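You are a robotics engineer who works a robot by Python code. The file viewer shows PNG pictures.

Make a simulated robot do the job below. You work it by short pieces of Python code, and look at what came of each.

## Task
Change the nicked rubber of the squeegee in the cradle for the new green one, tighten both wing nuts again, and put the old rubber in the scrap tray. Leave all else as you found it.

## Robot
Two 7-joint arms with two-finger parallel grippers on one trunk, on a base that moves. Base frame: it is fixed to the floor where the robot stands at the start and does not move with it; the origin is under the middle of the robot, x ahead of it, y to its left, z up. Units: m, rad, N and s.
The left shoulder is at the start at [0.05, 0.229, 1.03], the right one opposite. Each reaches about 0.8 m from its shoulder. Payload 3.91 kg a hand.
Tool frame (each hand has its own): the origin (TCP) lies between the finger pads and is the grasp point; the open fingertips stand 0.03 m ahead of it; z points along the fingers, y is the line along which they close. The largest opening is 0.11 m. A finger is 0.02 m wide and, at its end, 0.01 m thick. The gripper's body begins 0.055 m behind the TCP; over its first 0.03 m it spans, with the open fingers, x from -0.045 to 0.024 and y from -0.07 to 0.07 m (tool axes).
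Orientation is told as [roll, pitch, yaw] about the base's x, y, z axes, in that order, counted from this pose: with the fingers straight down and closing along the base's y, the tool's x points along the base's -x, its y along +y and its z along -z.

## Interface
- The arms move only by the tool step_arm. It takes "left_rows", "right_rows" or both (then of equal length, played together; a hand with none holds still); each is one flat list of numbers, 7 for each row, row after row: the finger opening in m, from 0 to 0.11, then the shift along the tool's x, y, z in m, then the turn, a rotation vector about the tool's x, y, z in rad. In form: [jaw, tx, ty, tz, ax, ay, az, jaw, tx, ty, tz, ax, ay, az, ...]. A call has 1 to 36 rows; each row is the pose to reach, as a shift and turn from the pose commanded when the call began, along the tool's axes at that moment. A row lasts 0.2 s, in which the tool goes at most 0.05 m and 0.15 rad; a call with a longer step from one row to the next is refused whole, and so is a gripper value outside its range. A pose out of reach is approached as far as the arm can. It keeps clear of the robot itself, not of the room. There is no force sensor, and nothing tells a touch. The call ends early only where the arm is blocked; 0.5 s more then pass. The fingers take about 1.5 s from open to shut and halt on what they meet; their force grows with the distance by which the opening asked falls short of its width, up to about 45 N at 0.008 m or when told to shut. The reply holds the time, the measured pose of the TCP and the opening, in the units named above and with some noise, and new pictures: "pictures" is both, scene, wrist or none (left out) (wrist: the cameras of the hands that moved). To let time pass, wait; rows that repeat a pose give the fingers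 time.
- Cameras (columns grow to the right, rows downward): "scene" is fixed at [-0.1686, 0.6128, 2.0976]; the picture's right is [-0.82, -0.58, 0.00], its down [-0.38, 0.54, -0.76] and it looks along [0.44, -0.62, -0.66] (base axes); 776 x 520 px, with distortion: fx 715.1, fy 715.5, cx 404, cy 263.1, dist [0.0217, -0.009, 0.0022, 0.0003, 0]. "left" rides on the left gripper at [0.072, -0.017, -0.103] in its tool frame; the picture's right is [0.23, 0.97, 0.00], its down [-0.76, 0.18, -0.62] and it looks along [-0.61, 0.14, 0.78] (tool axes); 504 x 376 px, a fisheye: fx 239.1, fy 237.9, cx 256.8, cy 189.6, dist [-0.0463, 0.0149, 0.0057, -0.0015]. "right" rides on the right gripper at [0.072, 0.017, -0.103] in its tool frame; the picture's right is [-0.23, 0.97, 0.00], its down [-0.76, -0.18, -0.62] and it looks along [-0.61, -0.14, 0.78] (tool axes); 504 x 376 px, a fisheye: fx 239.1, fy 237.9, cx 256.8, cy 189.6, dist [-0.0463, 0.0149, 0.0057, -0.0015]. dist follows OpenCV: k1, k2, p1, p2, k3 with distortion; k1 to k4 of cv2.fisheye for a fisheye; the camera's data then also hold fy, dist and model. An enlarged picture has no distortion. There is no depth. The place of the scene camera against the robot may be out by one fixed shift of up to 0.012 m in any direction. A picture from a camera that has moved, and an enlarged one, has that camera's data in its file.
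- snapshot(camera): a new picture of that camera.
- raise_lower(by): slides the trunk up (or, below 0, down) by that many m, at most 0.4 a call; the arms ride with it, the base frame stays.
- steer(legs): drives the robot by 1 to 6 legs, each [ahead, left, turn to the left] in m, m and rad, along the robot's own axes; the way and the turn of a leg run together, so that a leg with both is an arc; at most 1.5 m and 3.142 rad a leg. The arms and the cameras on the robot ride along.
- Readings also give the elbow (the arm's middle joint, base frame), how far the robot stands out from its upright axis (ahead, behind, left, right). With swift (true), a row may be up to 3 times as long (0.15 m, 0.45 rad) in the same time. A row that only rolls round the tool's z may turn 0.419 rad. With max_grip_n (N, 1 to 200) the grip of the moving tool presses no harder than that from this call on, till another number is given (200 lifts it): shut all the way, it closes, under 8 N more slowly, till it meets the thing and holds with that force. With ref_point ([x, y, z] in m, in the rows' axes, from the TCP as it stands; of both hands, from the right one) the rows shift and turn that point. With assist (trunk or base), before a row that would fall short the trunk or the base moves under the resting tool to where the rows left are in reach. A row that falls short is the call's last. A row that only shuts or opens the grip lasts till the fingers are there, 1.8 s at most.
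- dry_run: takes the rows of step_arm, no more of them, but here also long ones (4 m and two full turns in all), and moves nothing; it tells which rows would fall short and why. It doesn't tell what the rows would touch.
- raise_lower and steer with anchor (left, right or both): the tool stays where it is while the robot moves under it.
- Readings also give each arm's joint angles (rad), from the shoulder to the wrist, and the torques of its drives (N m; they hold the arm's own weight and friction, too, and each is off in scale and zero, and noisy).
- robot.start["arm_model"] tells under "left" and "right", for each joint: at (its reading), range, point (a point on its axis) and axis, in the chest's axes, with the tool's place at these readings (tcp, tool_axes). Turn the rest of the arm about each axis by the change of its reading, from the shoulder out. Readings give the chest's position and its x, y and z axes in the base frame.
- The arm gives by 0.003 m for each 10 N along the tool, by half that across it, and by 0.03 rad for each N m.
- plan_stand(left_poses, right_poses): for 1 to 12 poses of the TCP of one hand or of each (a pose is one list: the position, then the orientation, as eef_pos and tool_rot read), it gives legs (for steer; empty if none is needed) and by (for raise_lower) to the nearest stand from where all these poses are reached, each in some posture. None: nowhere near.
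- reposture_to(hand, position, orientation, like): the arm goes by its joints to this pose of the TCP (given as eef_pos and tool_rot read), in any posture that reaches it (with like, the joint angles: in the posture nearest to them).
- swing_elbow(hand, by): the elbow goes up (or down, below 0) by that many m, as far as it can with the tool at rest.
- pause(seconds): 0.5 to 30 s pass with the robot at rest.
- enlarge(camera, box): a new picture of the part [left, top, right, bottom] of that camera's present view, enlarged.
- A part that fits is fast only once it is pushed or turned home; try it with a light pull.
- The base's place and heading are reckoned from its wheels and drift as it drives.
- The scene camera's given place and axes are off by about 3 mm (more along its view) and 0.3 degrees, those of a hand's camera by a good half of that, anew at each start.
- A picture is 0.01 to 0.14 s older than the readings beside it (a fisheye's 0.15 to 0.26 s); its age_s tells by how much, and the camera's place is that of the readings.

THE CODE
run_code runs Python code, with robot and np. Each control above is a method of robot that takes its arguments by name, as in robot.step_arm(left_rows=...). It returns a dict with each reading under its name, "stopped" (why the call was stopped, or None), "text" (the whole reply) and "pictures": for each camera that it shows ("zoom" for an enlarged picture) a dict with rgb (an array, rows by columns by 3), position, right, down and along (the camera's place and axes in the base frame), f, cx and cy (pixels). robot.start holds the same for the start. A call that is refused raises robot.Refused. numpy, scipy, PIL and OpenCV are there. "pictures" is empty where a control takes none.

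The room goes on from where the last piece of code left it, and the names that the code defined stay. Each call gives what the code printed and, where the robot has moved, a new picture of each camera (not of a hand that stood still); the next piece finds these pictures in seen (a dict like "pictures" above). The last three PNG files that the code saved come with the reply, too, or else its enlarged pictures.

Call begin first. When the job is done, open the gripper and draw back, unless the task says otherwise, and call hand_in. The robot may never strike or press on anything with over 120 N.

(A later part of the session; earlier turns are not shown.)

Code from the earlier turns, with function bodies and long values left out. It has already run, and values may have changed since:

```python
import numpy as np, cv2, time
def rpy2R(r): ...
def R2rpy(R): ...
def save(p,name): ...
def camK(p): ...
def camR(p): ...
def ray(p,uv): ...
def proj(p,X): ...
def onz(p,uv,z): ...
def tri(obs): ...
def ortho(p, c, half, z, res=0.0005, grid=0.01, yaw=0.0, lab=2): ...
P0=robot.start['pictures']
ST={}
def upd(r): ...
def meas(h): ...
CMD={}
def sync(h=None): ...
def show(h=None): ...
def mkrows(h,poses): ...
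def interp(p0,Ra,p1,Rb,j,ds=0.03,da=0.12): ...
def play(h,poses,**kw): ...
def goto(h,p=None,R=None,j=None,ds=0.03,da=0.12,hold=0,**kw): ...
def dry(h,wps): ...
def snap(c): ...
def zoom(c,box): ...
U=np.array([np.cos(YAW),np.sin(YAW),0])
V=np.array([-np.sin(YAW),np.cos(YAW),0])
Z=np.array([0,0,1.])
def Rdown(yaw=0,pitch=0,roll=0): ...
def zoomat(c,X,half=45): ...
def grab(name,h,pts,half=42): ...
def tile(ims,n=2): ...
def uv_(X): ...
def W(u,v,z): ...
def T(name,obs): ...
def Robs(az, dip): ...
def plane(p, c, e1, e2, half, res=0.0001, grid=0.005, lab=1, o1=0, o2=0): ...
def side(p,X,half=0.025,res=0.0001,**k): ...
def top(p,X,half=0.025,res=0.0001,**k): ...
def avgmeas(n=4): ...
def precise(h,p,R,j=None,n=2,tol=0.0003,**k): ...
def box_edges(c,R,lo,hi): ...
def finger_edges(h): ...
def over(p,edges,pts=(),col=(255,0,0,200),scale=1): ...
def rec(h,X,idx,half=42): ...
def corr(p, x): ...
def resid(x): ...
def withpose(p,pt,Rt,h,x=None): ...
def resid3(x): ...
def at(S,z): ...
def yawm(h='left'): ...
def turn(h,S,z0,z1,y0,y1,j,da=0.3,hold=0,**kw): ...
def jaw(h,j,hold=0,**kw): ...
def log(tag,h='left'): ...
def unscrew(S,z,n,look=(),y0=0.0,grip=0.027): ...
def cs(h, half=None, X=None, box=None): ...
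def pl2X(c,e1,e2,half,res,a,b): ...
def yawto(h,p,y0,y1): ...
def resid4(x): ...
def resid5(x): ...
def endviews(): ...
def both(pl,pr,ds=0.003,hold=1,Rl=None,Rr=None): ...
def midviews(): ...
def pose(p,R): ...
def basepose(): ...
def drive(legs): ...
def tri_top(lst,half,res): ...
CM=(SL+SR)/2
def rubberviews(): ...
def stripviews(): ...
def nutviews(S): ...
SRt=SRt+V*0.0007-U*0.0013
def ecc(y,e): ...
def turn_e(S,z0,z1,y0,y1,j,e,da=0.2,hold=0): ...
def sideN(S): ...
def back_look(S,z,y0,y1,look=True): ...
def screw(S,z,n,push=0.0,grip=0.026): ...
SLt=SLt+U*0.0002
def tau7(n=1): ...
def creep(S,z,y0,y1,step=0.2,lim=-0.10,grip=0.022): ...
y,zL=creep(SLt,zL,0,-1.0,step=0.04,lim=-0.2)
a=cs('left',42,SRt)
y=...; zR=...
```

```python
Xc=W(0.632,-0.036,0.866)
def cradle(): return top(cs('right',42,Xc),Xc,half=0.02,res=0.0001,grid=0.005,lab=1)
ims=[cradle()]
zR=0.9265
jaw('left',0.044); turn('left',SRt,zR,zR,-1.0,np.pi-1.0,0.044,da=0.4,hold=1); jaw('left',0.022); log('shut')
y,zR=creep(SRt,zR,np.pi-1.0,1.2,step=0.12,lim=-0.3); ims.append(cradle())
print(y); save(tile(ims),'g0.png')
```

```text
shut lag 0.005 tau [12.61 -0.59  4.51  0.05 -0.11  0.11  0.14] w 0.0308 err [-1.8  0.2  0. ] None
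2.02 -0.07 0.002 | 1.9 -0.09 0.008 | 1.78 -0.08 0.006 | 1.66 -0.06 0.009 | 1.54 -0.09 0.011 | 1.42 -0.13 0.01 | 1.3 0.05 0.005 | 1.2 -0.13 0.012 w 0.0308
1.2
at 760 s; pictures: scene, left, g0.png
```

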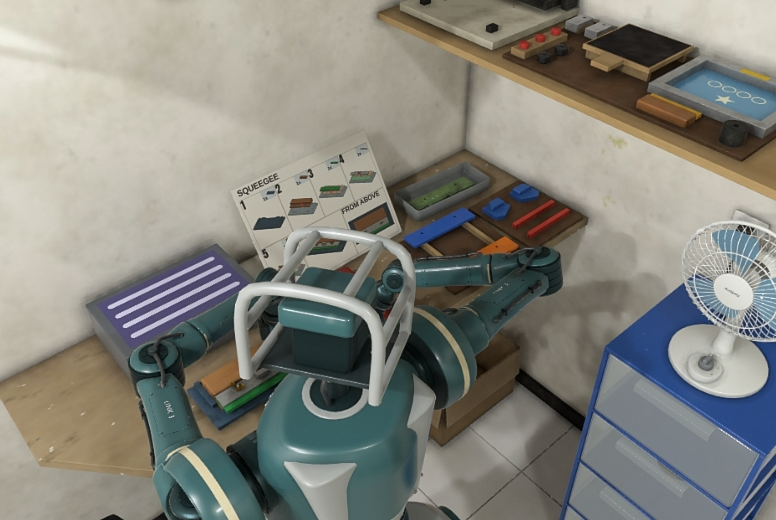

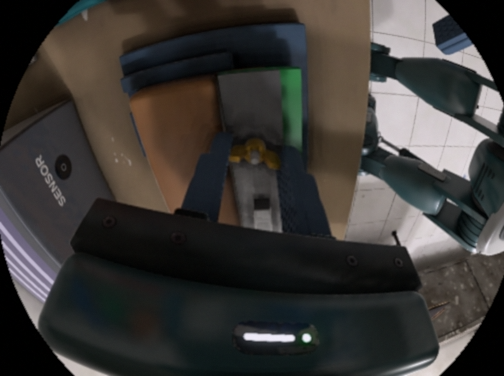

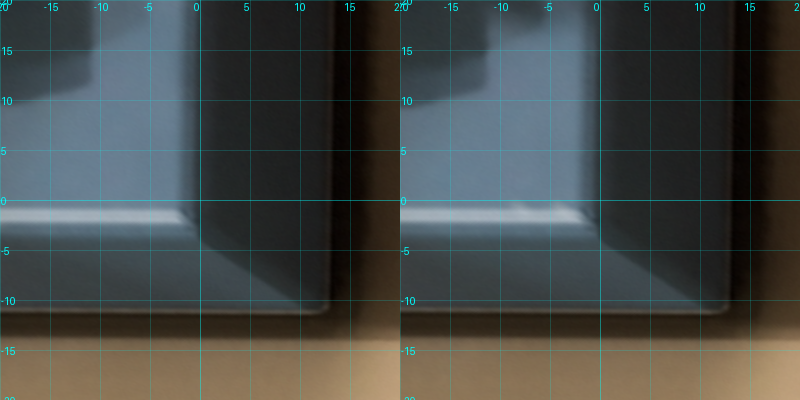

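```python
y,zR=creep(SRt,zR,1.2,0,step=0.12,lim=-0.32); ims=[cradle()]; yR_=y
jaw('left',0.044,hold=1); goto('left',at(SRt,0.955),ds=0.01)
goto('left',at(SLt,0.955),ds=0.03); turn('left',SLt,0.955,0.955,y,np.pi-1.0,0.044,da=0.4)
zL=0.926
goto('left',at(SLt,zL),ds=0.008,hold=1); upd(robot.pause(seconds=0.5))
a=cs('left',42,SLt); ims.append(top(a,at(SLt,0.9075),half=0.02,res=0.0001,grid=0.002,lab=2))
jaw('left',0.022); log('shut')
y,zL=creep(SLt,zL,np.pi-1.0,0,step=0.12,lim=-0.32); ims.append(cradle()); yL=y
print(yR_,yL); save(tile(ims,3),'g0.png')
```

```text
1.08 -0.16 0.009 | 0.96 -0.2 0.014 | 0.84 -0.17 0.012 | 0.72 -0.24 0.012 | 0.6 -0.25 0.009 | 0.48 -0.18 0.01 | 0.36 -0.26 0.011 | 0.24 -0.22 0.013 | 0.12 -0.26 0.011 | 0.0 -0.3 0.021 w 0.0308
shut lag -0.002 tau [11.98 -1.36  4.97  0.8   0.2  -0.16  0.17] w 0.0308 err [-0.4  1.2  2.7] None
2.02 -0.02 0.01 | 1.9 -0.04 0.007 | 1.78 -0.05 0.01 | 1.66 -0.04 0.004 | 1.54 -0.06 0.002 | 1.42 -0.09 0.007 | 1.3 -0.09 0.003 | 1.18 -0.12 0.012 | 1.06 -0.16 0.008 | 0.94 -0.16 0.009 | 0.82 -0.12 0.011 | 0.7 -0.17 0.008 | 0.58 -0.16 0.007 | 0.46 -0.2 0.008 | 0.34 -0.32 0.009 | 0.22 -0.16 0.009 | 0.1 0.03 -0.002 | 0 0.15 -0.003 w 0.0293
1.1102230246251565e-16 0
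at 788 s; pictures: scene, left, g0.png
```

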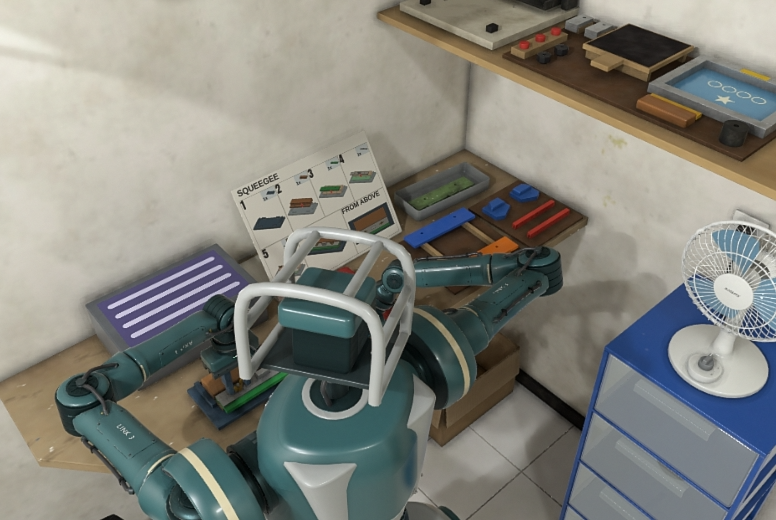

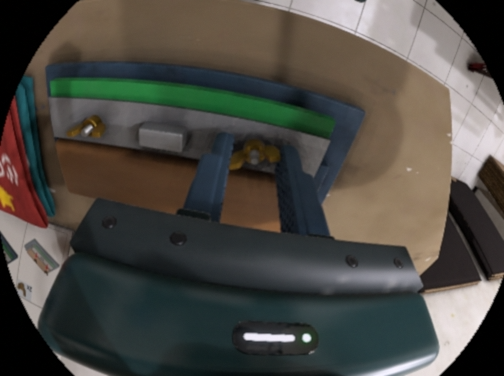

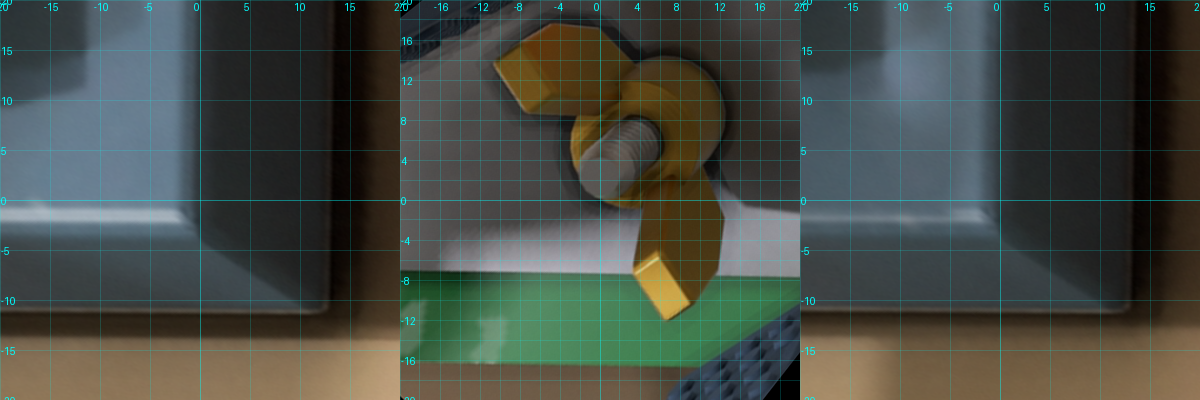

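```python
upd(robot.pause(seconds=0.5)); held=cs('left',50,SLt)
jaw('left',0.046,hold=1); goto('left',at(SLt,0.96),ds=0.008)
goto('left',at(CM,0.975)+U*0.06,j=0.09); upd(robot.pause(seconds=0.5))
ra=[cs('left',60,X) for X in (at(SLt,0.89)+V*0.02,at(CM,0.89),at(SRt,0.89)-V*0.02)]
save(tile([plane(p,X,-V,U,0.045,res=0.00015,grid=0.005,lab=2,o1=-X@V,o2=X@U) for p,X in zip(ra,(at(SLt,0.89)+V*0.02,at(CM,0.89),at(SRt,0.89)-V*0.02))],3),'g0.png')
a=cs('right',42,SRt); b=cs('right',42,SLt)
save(tile([held,side(b,at(SLt,0.895),half=0.025,res=0.0001,grid=0.002,lab=2),side(a,at(SRt,0.895),half=0.025,res=0.0001,grid=0.002,lab=2)],3),'g1.png')
X=W(0.69,-0.007,0.88)
save(plane(cs('right',60,X),X,U,Z,(0.07,0.04),res=0.00012,grid=0.005,lab=2,o1=X@U,o2=X[2]),'g2.png')
```

```text
at 793 s; pictures: scene, left, g0.png, g1.png, g2.png
```

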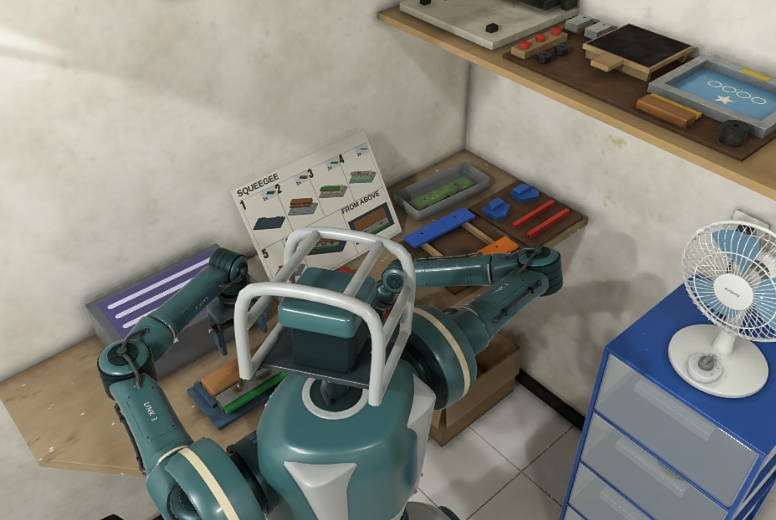

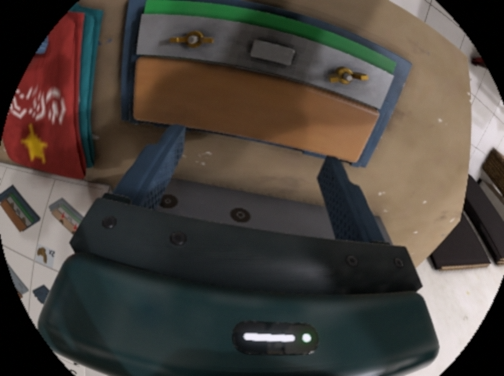

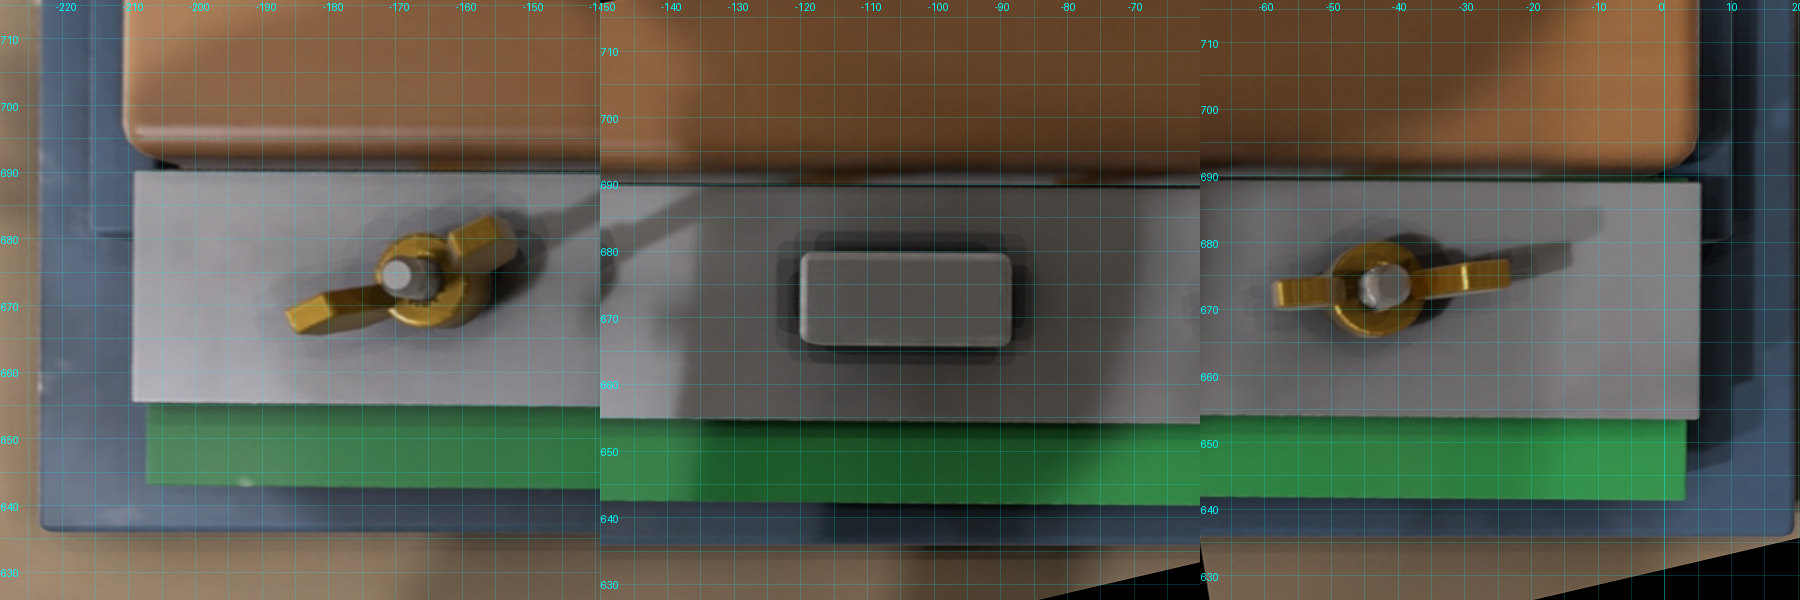

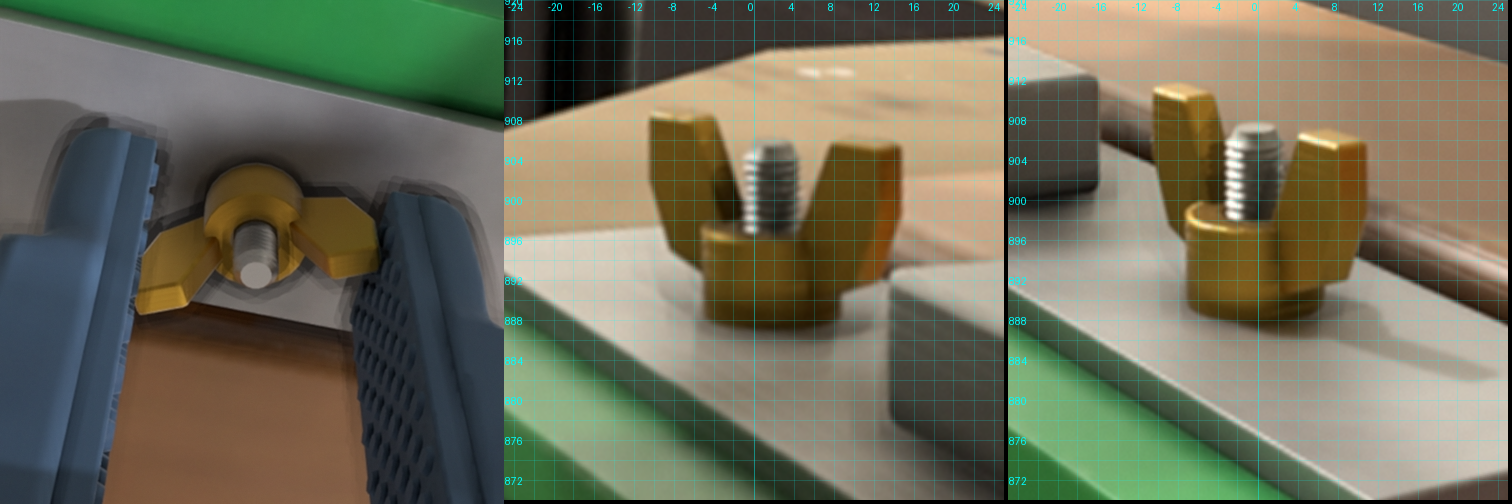

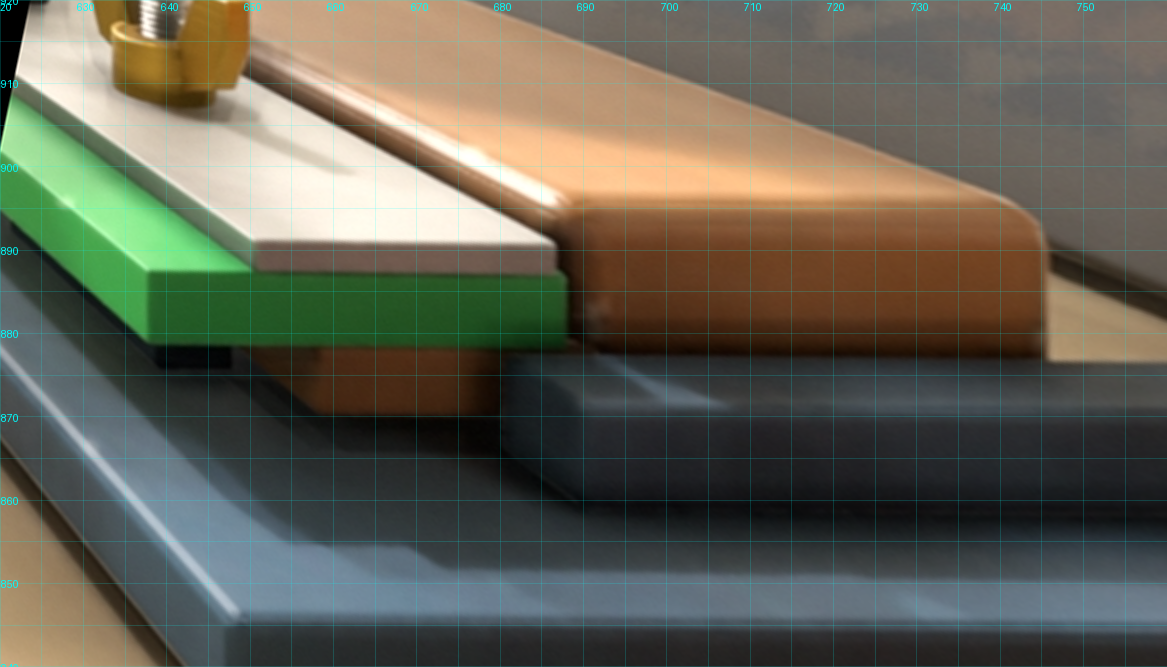

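```python
goto('left',W(0.62,0.30,1.06),Rdown(0),j=0.11,ds=0.03)
goto('right',CMD['right'][0]+Z*0.08,ds=0.02); goto('right',W(0.60,-0.18,1.06),Rdown(0),j=0.11)
drive([[-0.27,0.0,0]])
S1=snap('scene')
d=np.abs(cv2.GaussianBlur(S1['rgb'],(3,3),0).astype(int)-cv2.GaussianBlur(P0['scene']['rgb'],(3,3),0).astype(int)).clip(0,85).astype(np.uint8)*3
save(d,'g0.png')
save(zoom('scene',[180,315,335,435]),'g1.png'); save(zoom('scene',[385,150,565,295]),'g2.png')
```

```text
steer None
base uv [-0.0272  0.182   0.    ] -0.241
left pos [0.4116 0.2082 1.0609] rpy [ 0.002  0.001 -0.242] w 0.1103 err mm [ 1.7 -1.3  0.9] rot [ 0.002  0.    -0.002]
   q [ 1.782  0.674 -1.511  2.028 -1.339  1.67  -1.772] tau [10.13 -0.52  4.27 -1.2  -0.05  0.12  0.17] elb [0.4041 0.5072 1.2177]
right pos [ 0.2789 -0.2526  1.0614] rpy [-0.001 -0.004 -0.233] w 0.1094 err mm [ 2.5 -0.6  1.4] rot [-0.002 -0.004  0.007]
   q [ 1.236  1.356 -0.899  2.07   1.676 -1.904  0.7  ] tau [ 7.42  2.79  6.   -0.41 -0.06  0.   -0.04] elb [ 0.0164 -0.3619  1.1465]
   t 802.0 stopped None base [0.0156, 0.1834, -0.241] chest [0.0173, 0.1835, 1.1643]
at 802 s; pictures: scene, right, left, g0.png, g1.png, g2.png
```

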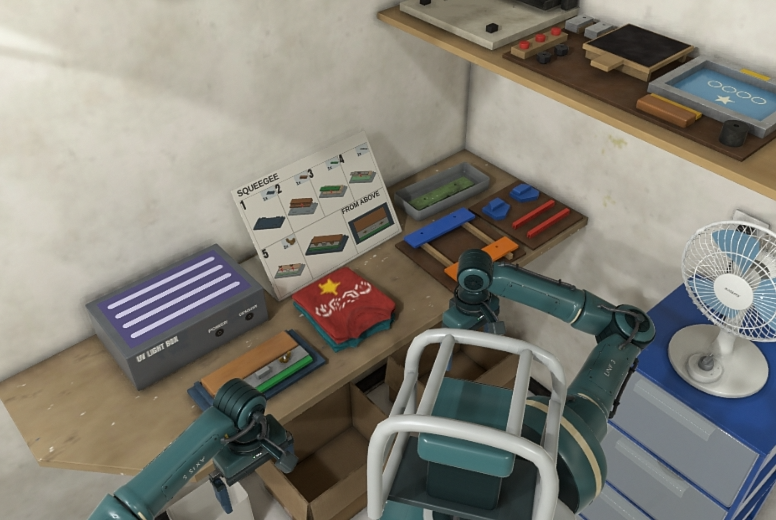

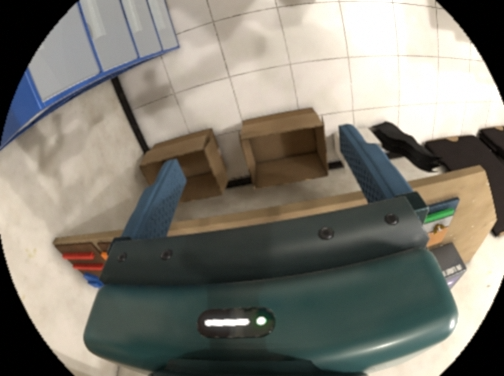

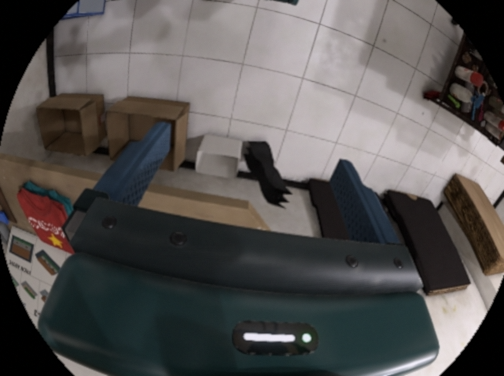

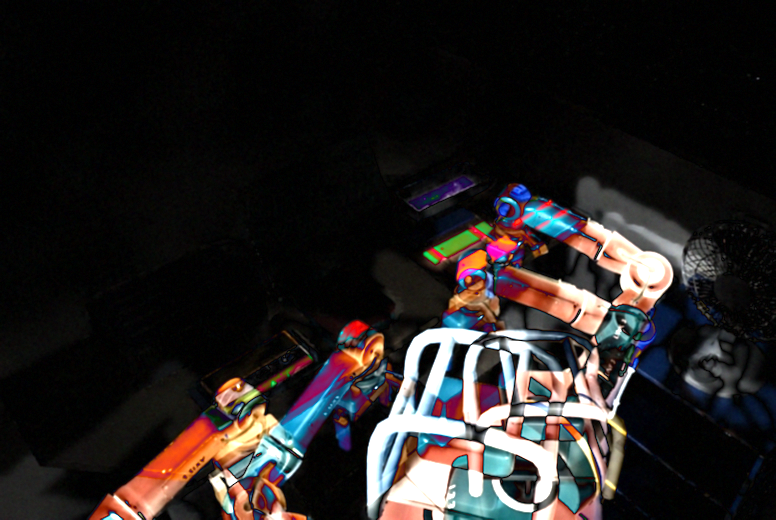

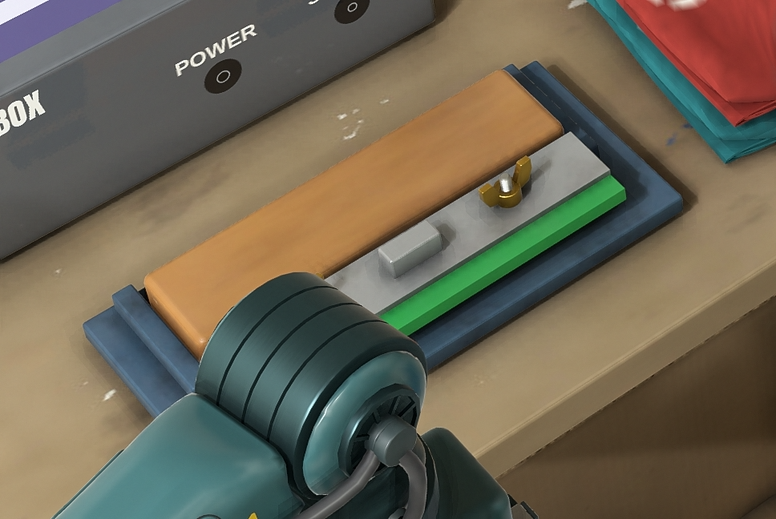

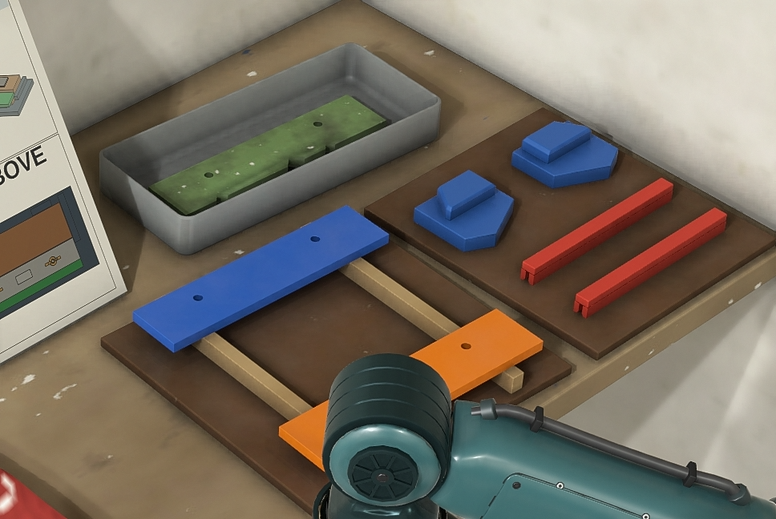

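```python
def g(a): 
    a=cv2.cvtColor(a,cv2.COLOR_RGB2GRAY).astype(np.float32); return a-cv2.GaussianBlur(a,(0,0),3)
A,B=g(P0['scene']['rgb']),g(S1['rgb'])
for n,(x0,y0,x1,y1) in {'fan head':(690,225,775,335),'fan foot':(670,335,770,400),'cabinet':(640,410,770,515),'card':(240,160,380,260),'uv':(95,260,250,370),'tray':(395,160,440,195),'shelf':(520,20,740,130)}.items():
    M=np.eye(2,3,dtype=np.float32)
    cc,M=cv2.findTransformECC(A[y0:y1,x0:x1],B[y0:y1,x0:x1],M,cv2.MOTION_TRANSLATION); print(n,np.round(M[:,2],2),round(cc,3))
save(np.hstack([cv2.resize(p['rgb'][200:520,560:776],None,fx=2,fy=2,interpolation=cv2.INTER_CUBIC) for p in (P0['scene'],S1)]),'g0.png')
goto('left',CMD['left'][0]+V*0.13-U*0.04,ds=0.03); upd(robot.pause(seconds=0.5))
save(zoom('scene',[180,315,335,435]),'g1.png')
```

```text
fan head [0.   0.02] 0.98
fan foot [0.02 0.05] 0.957
cabinet [ 0.06 -0.02] 0.995
card [-0.01  0.02] 1.0
uv [0.   0.01] 1.0
tray [-0.07  0.14] 0.979
shelf [-0.    0.02] 0.999
at 804 s; pictures: scene, left, g0.png, g1.png
```

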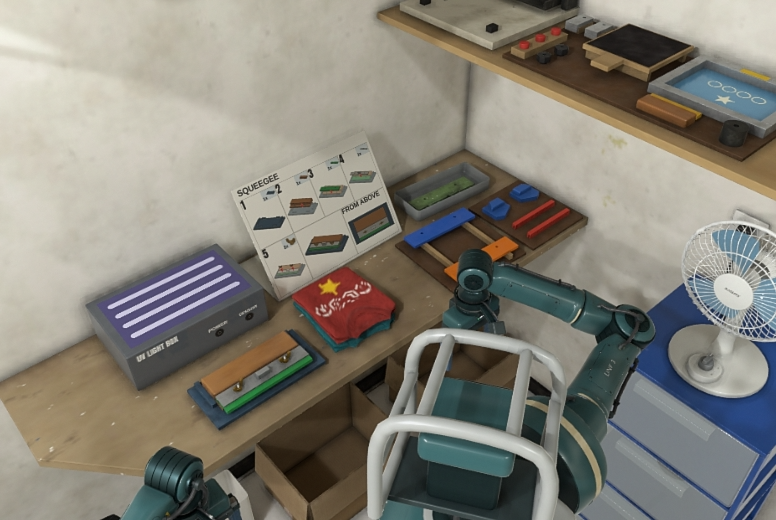

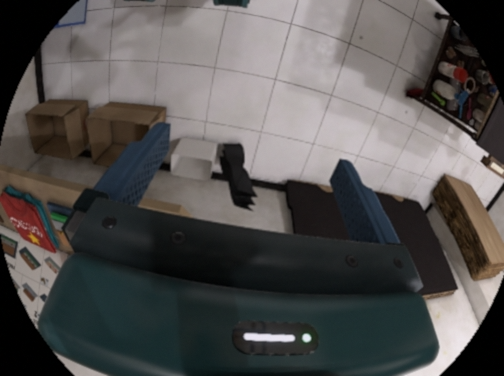

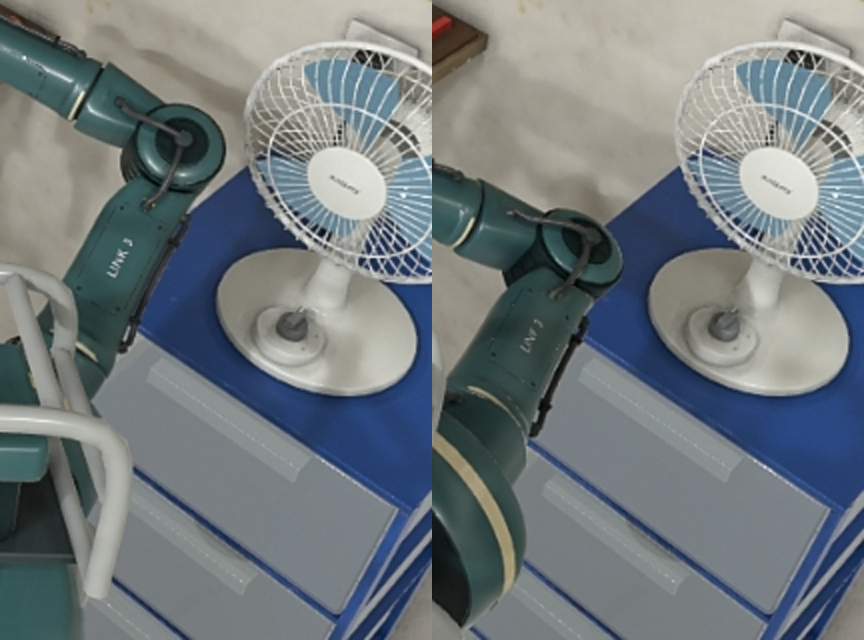

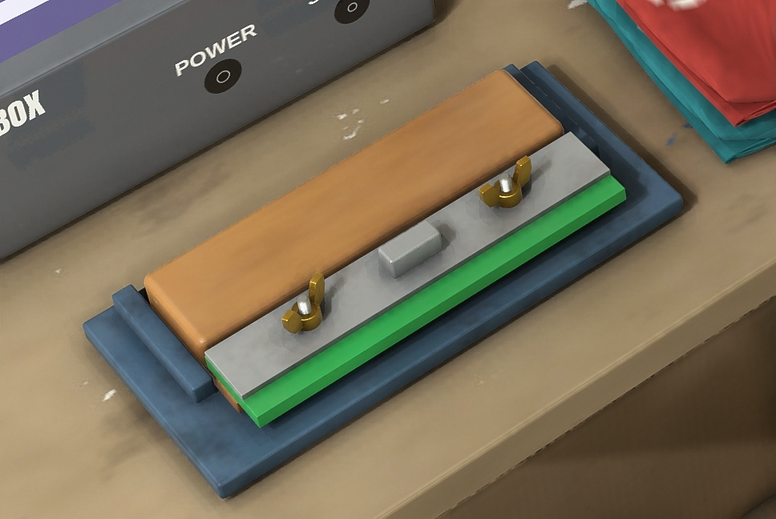

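Request:
hand_in()

```text
Handed in.
```

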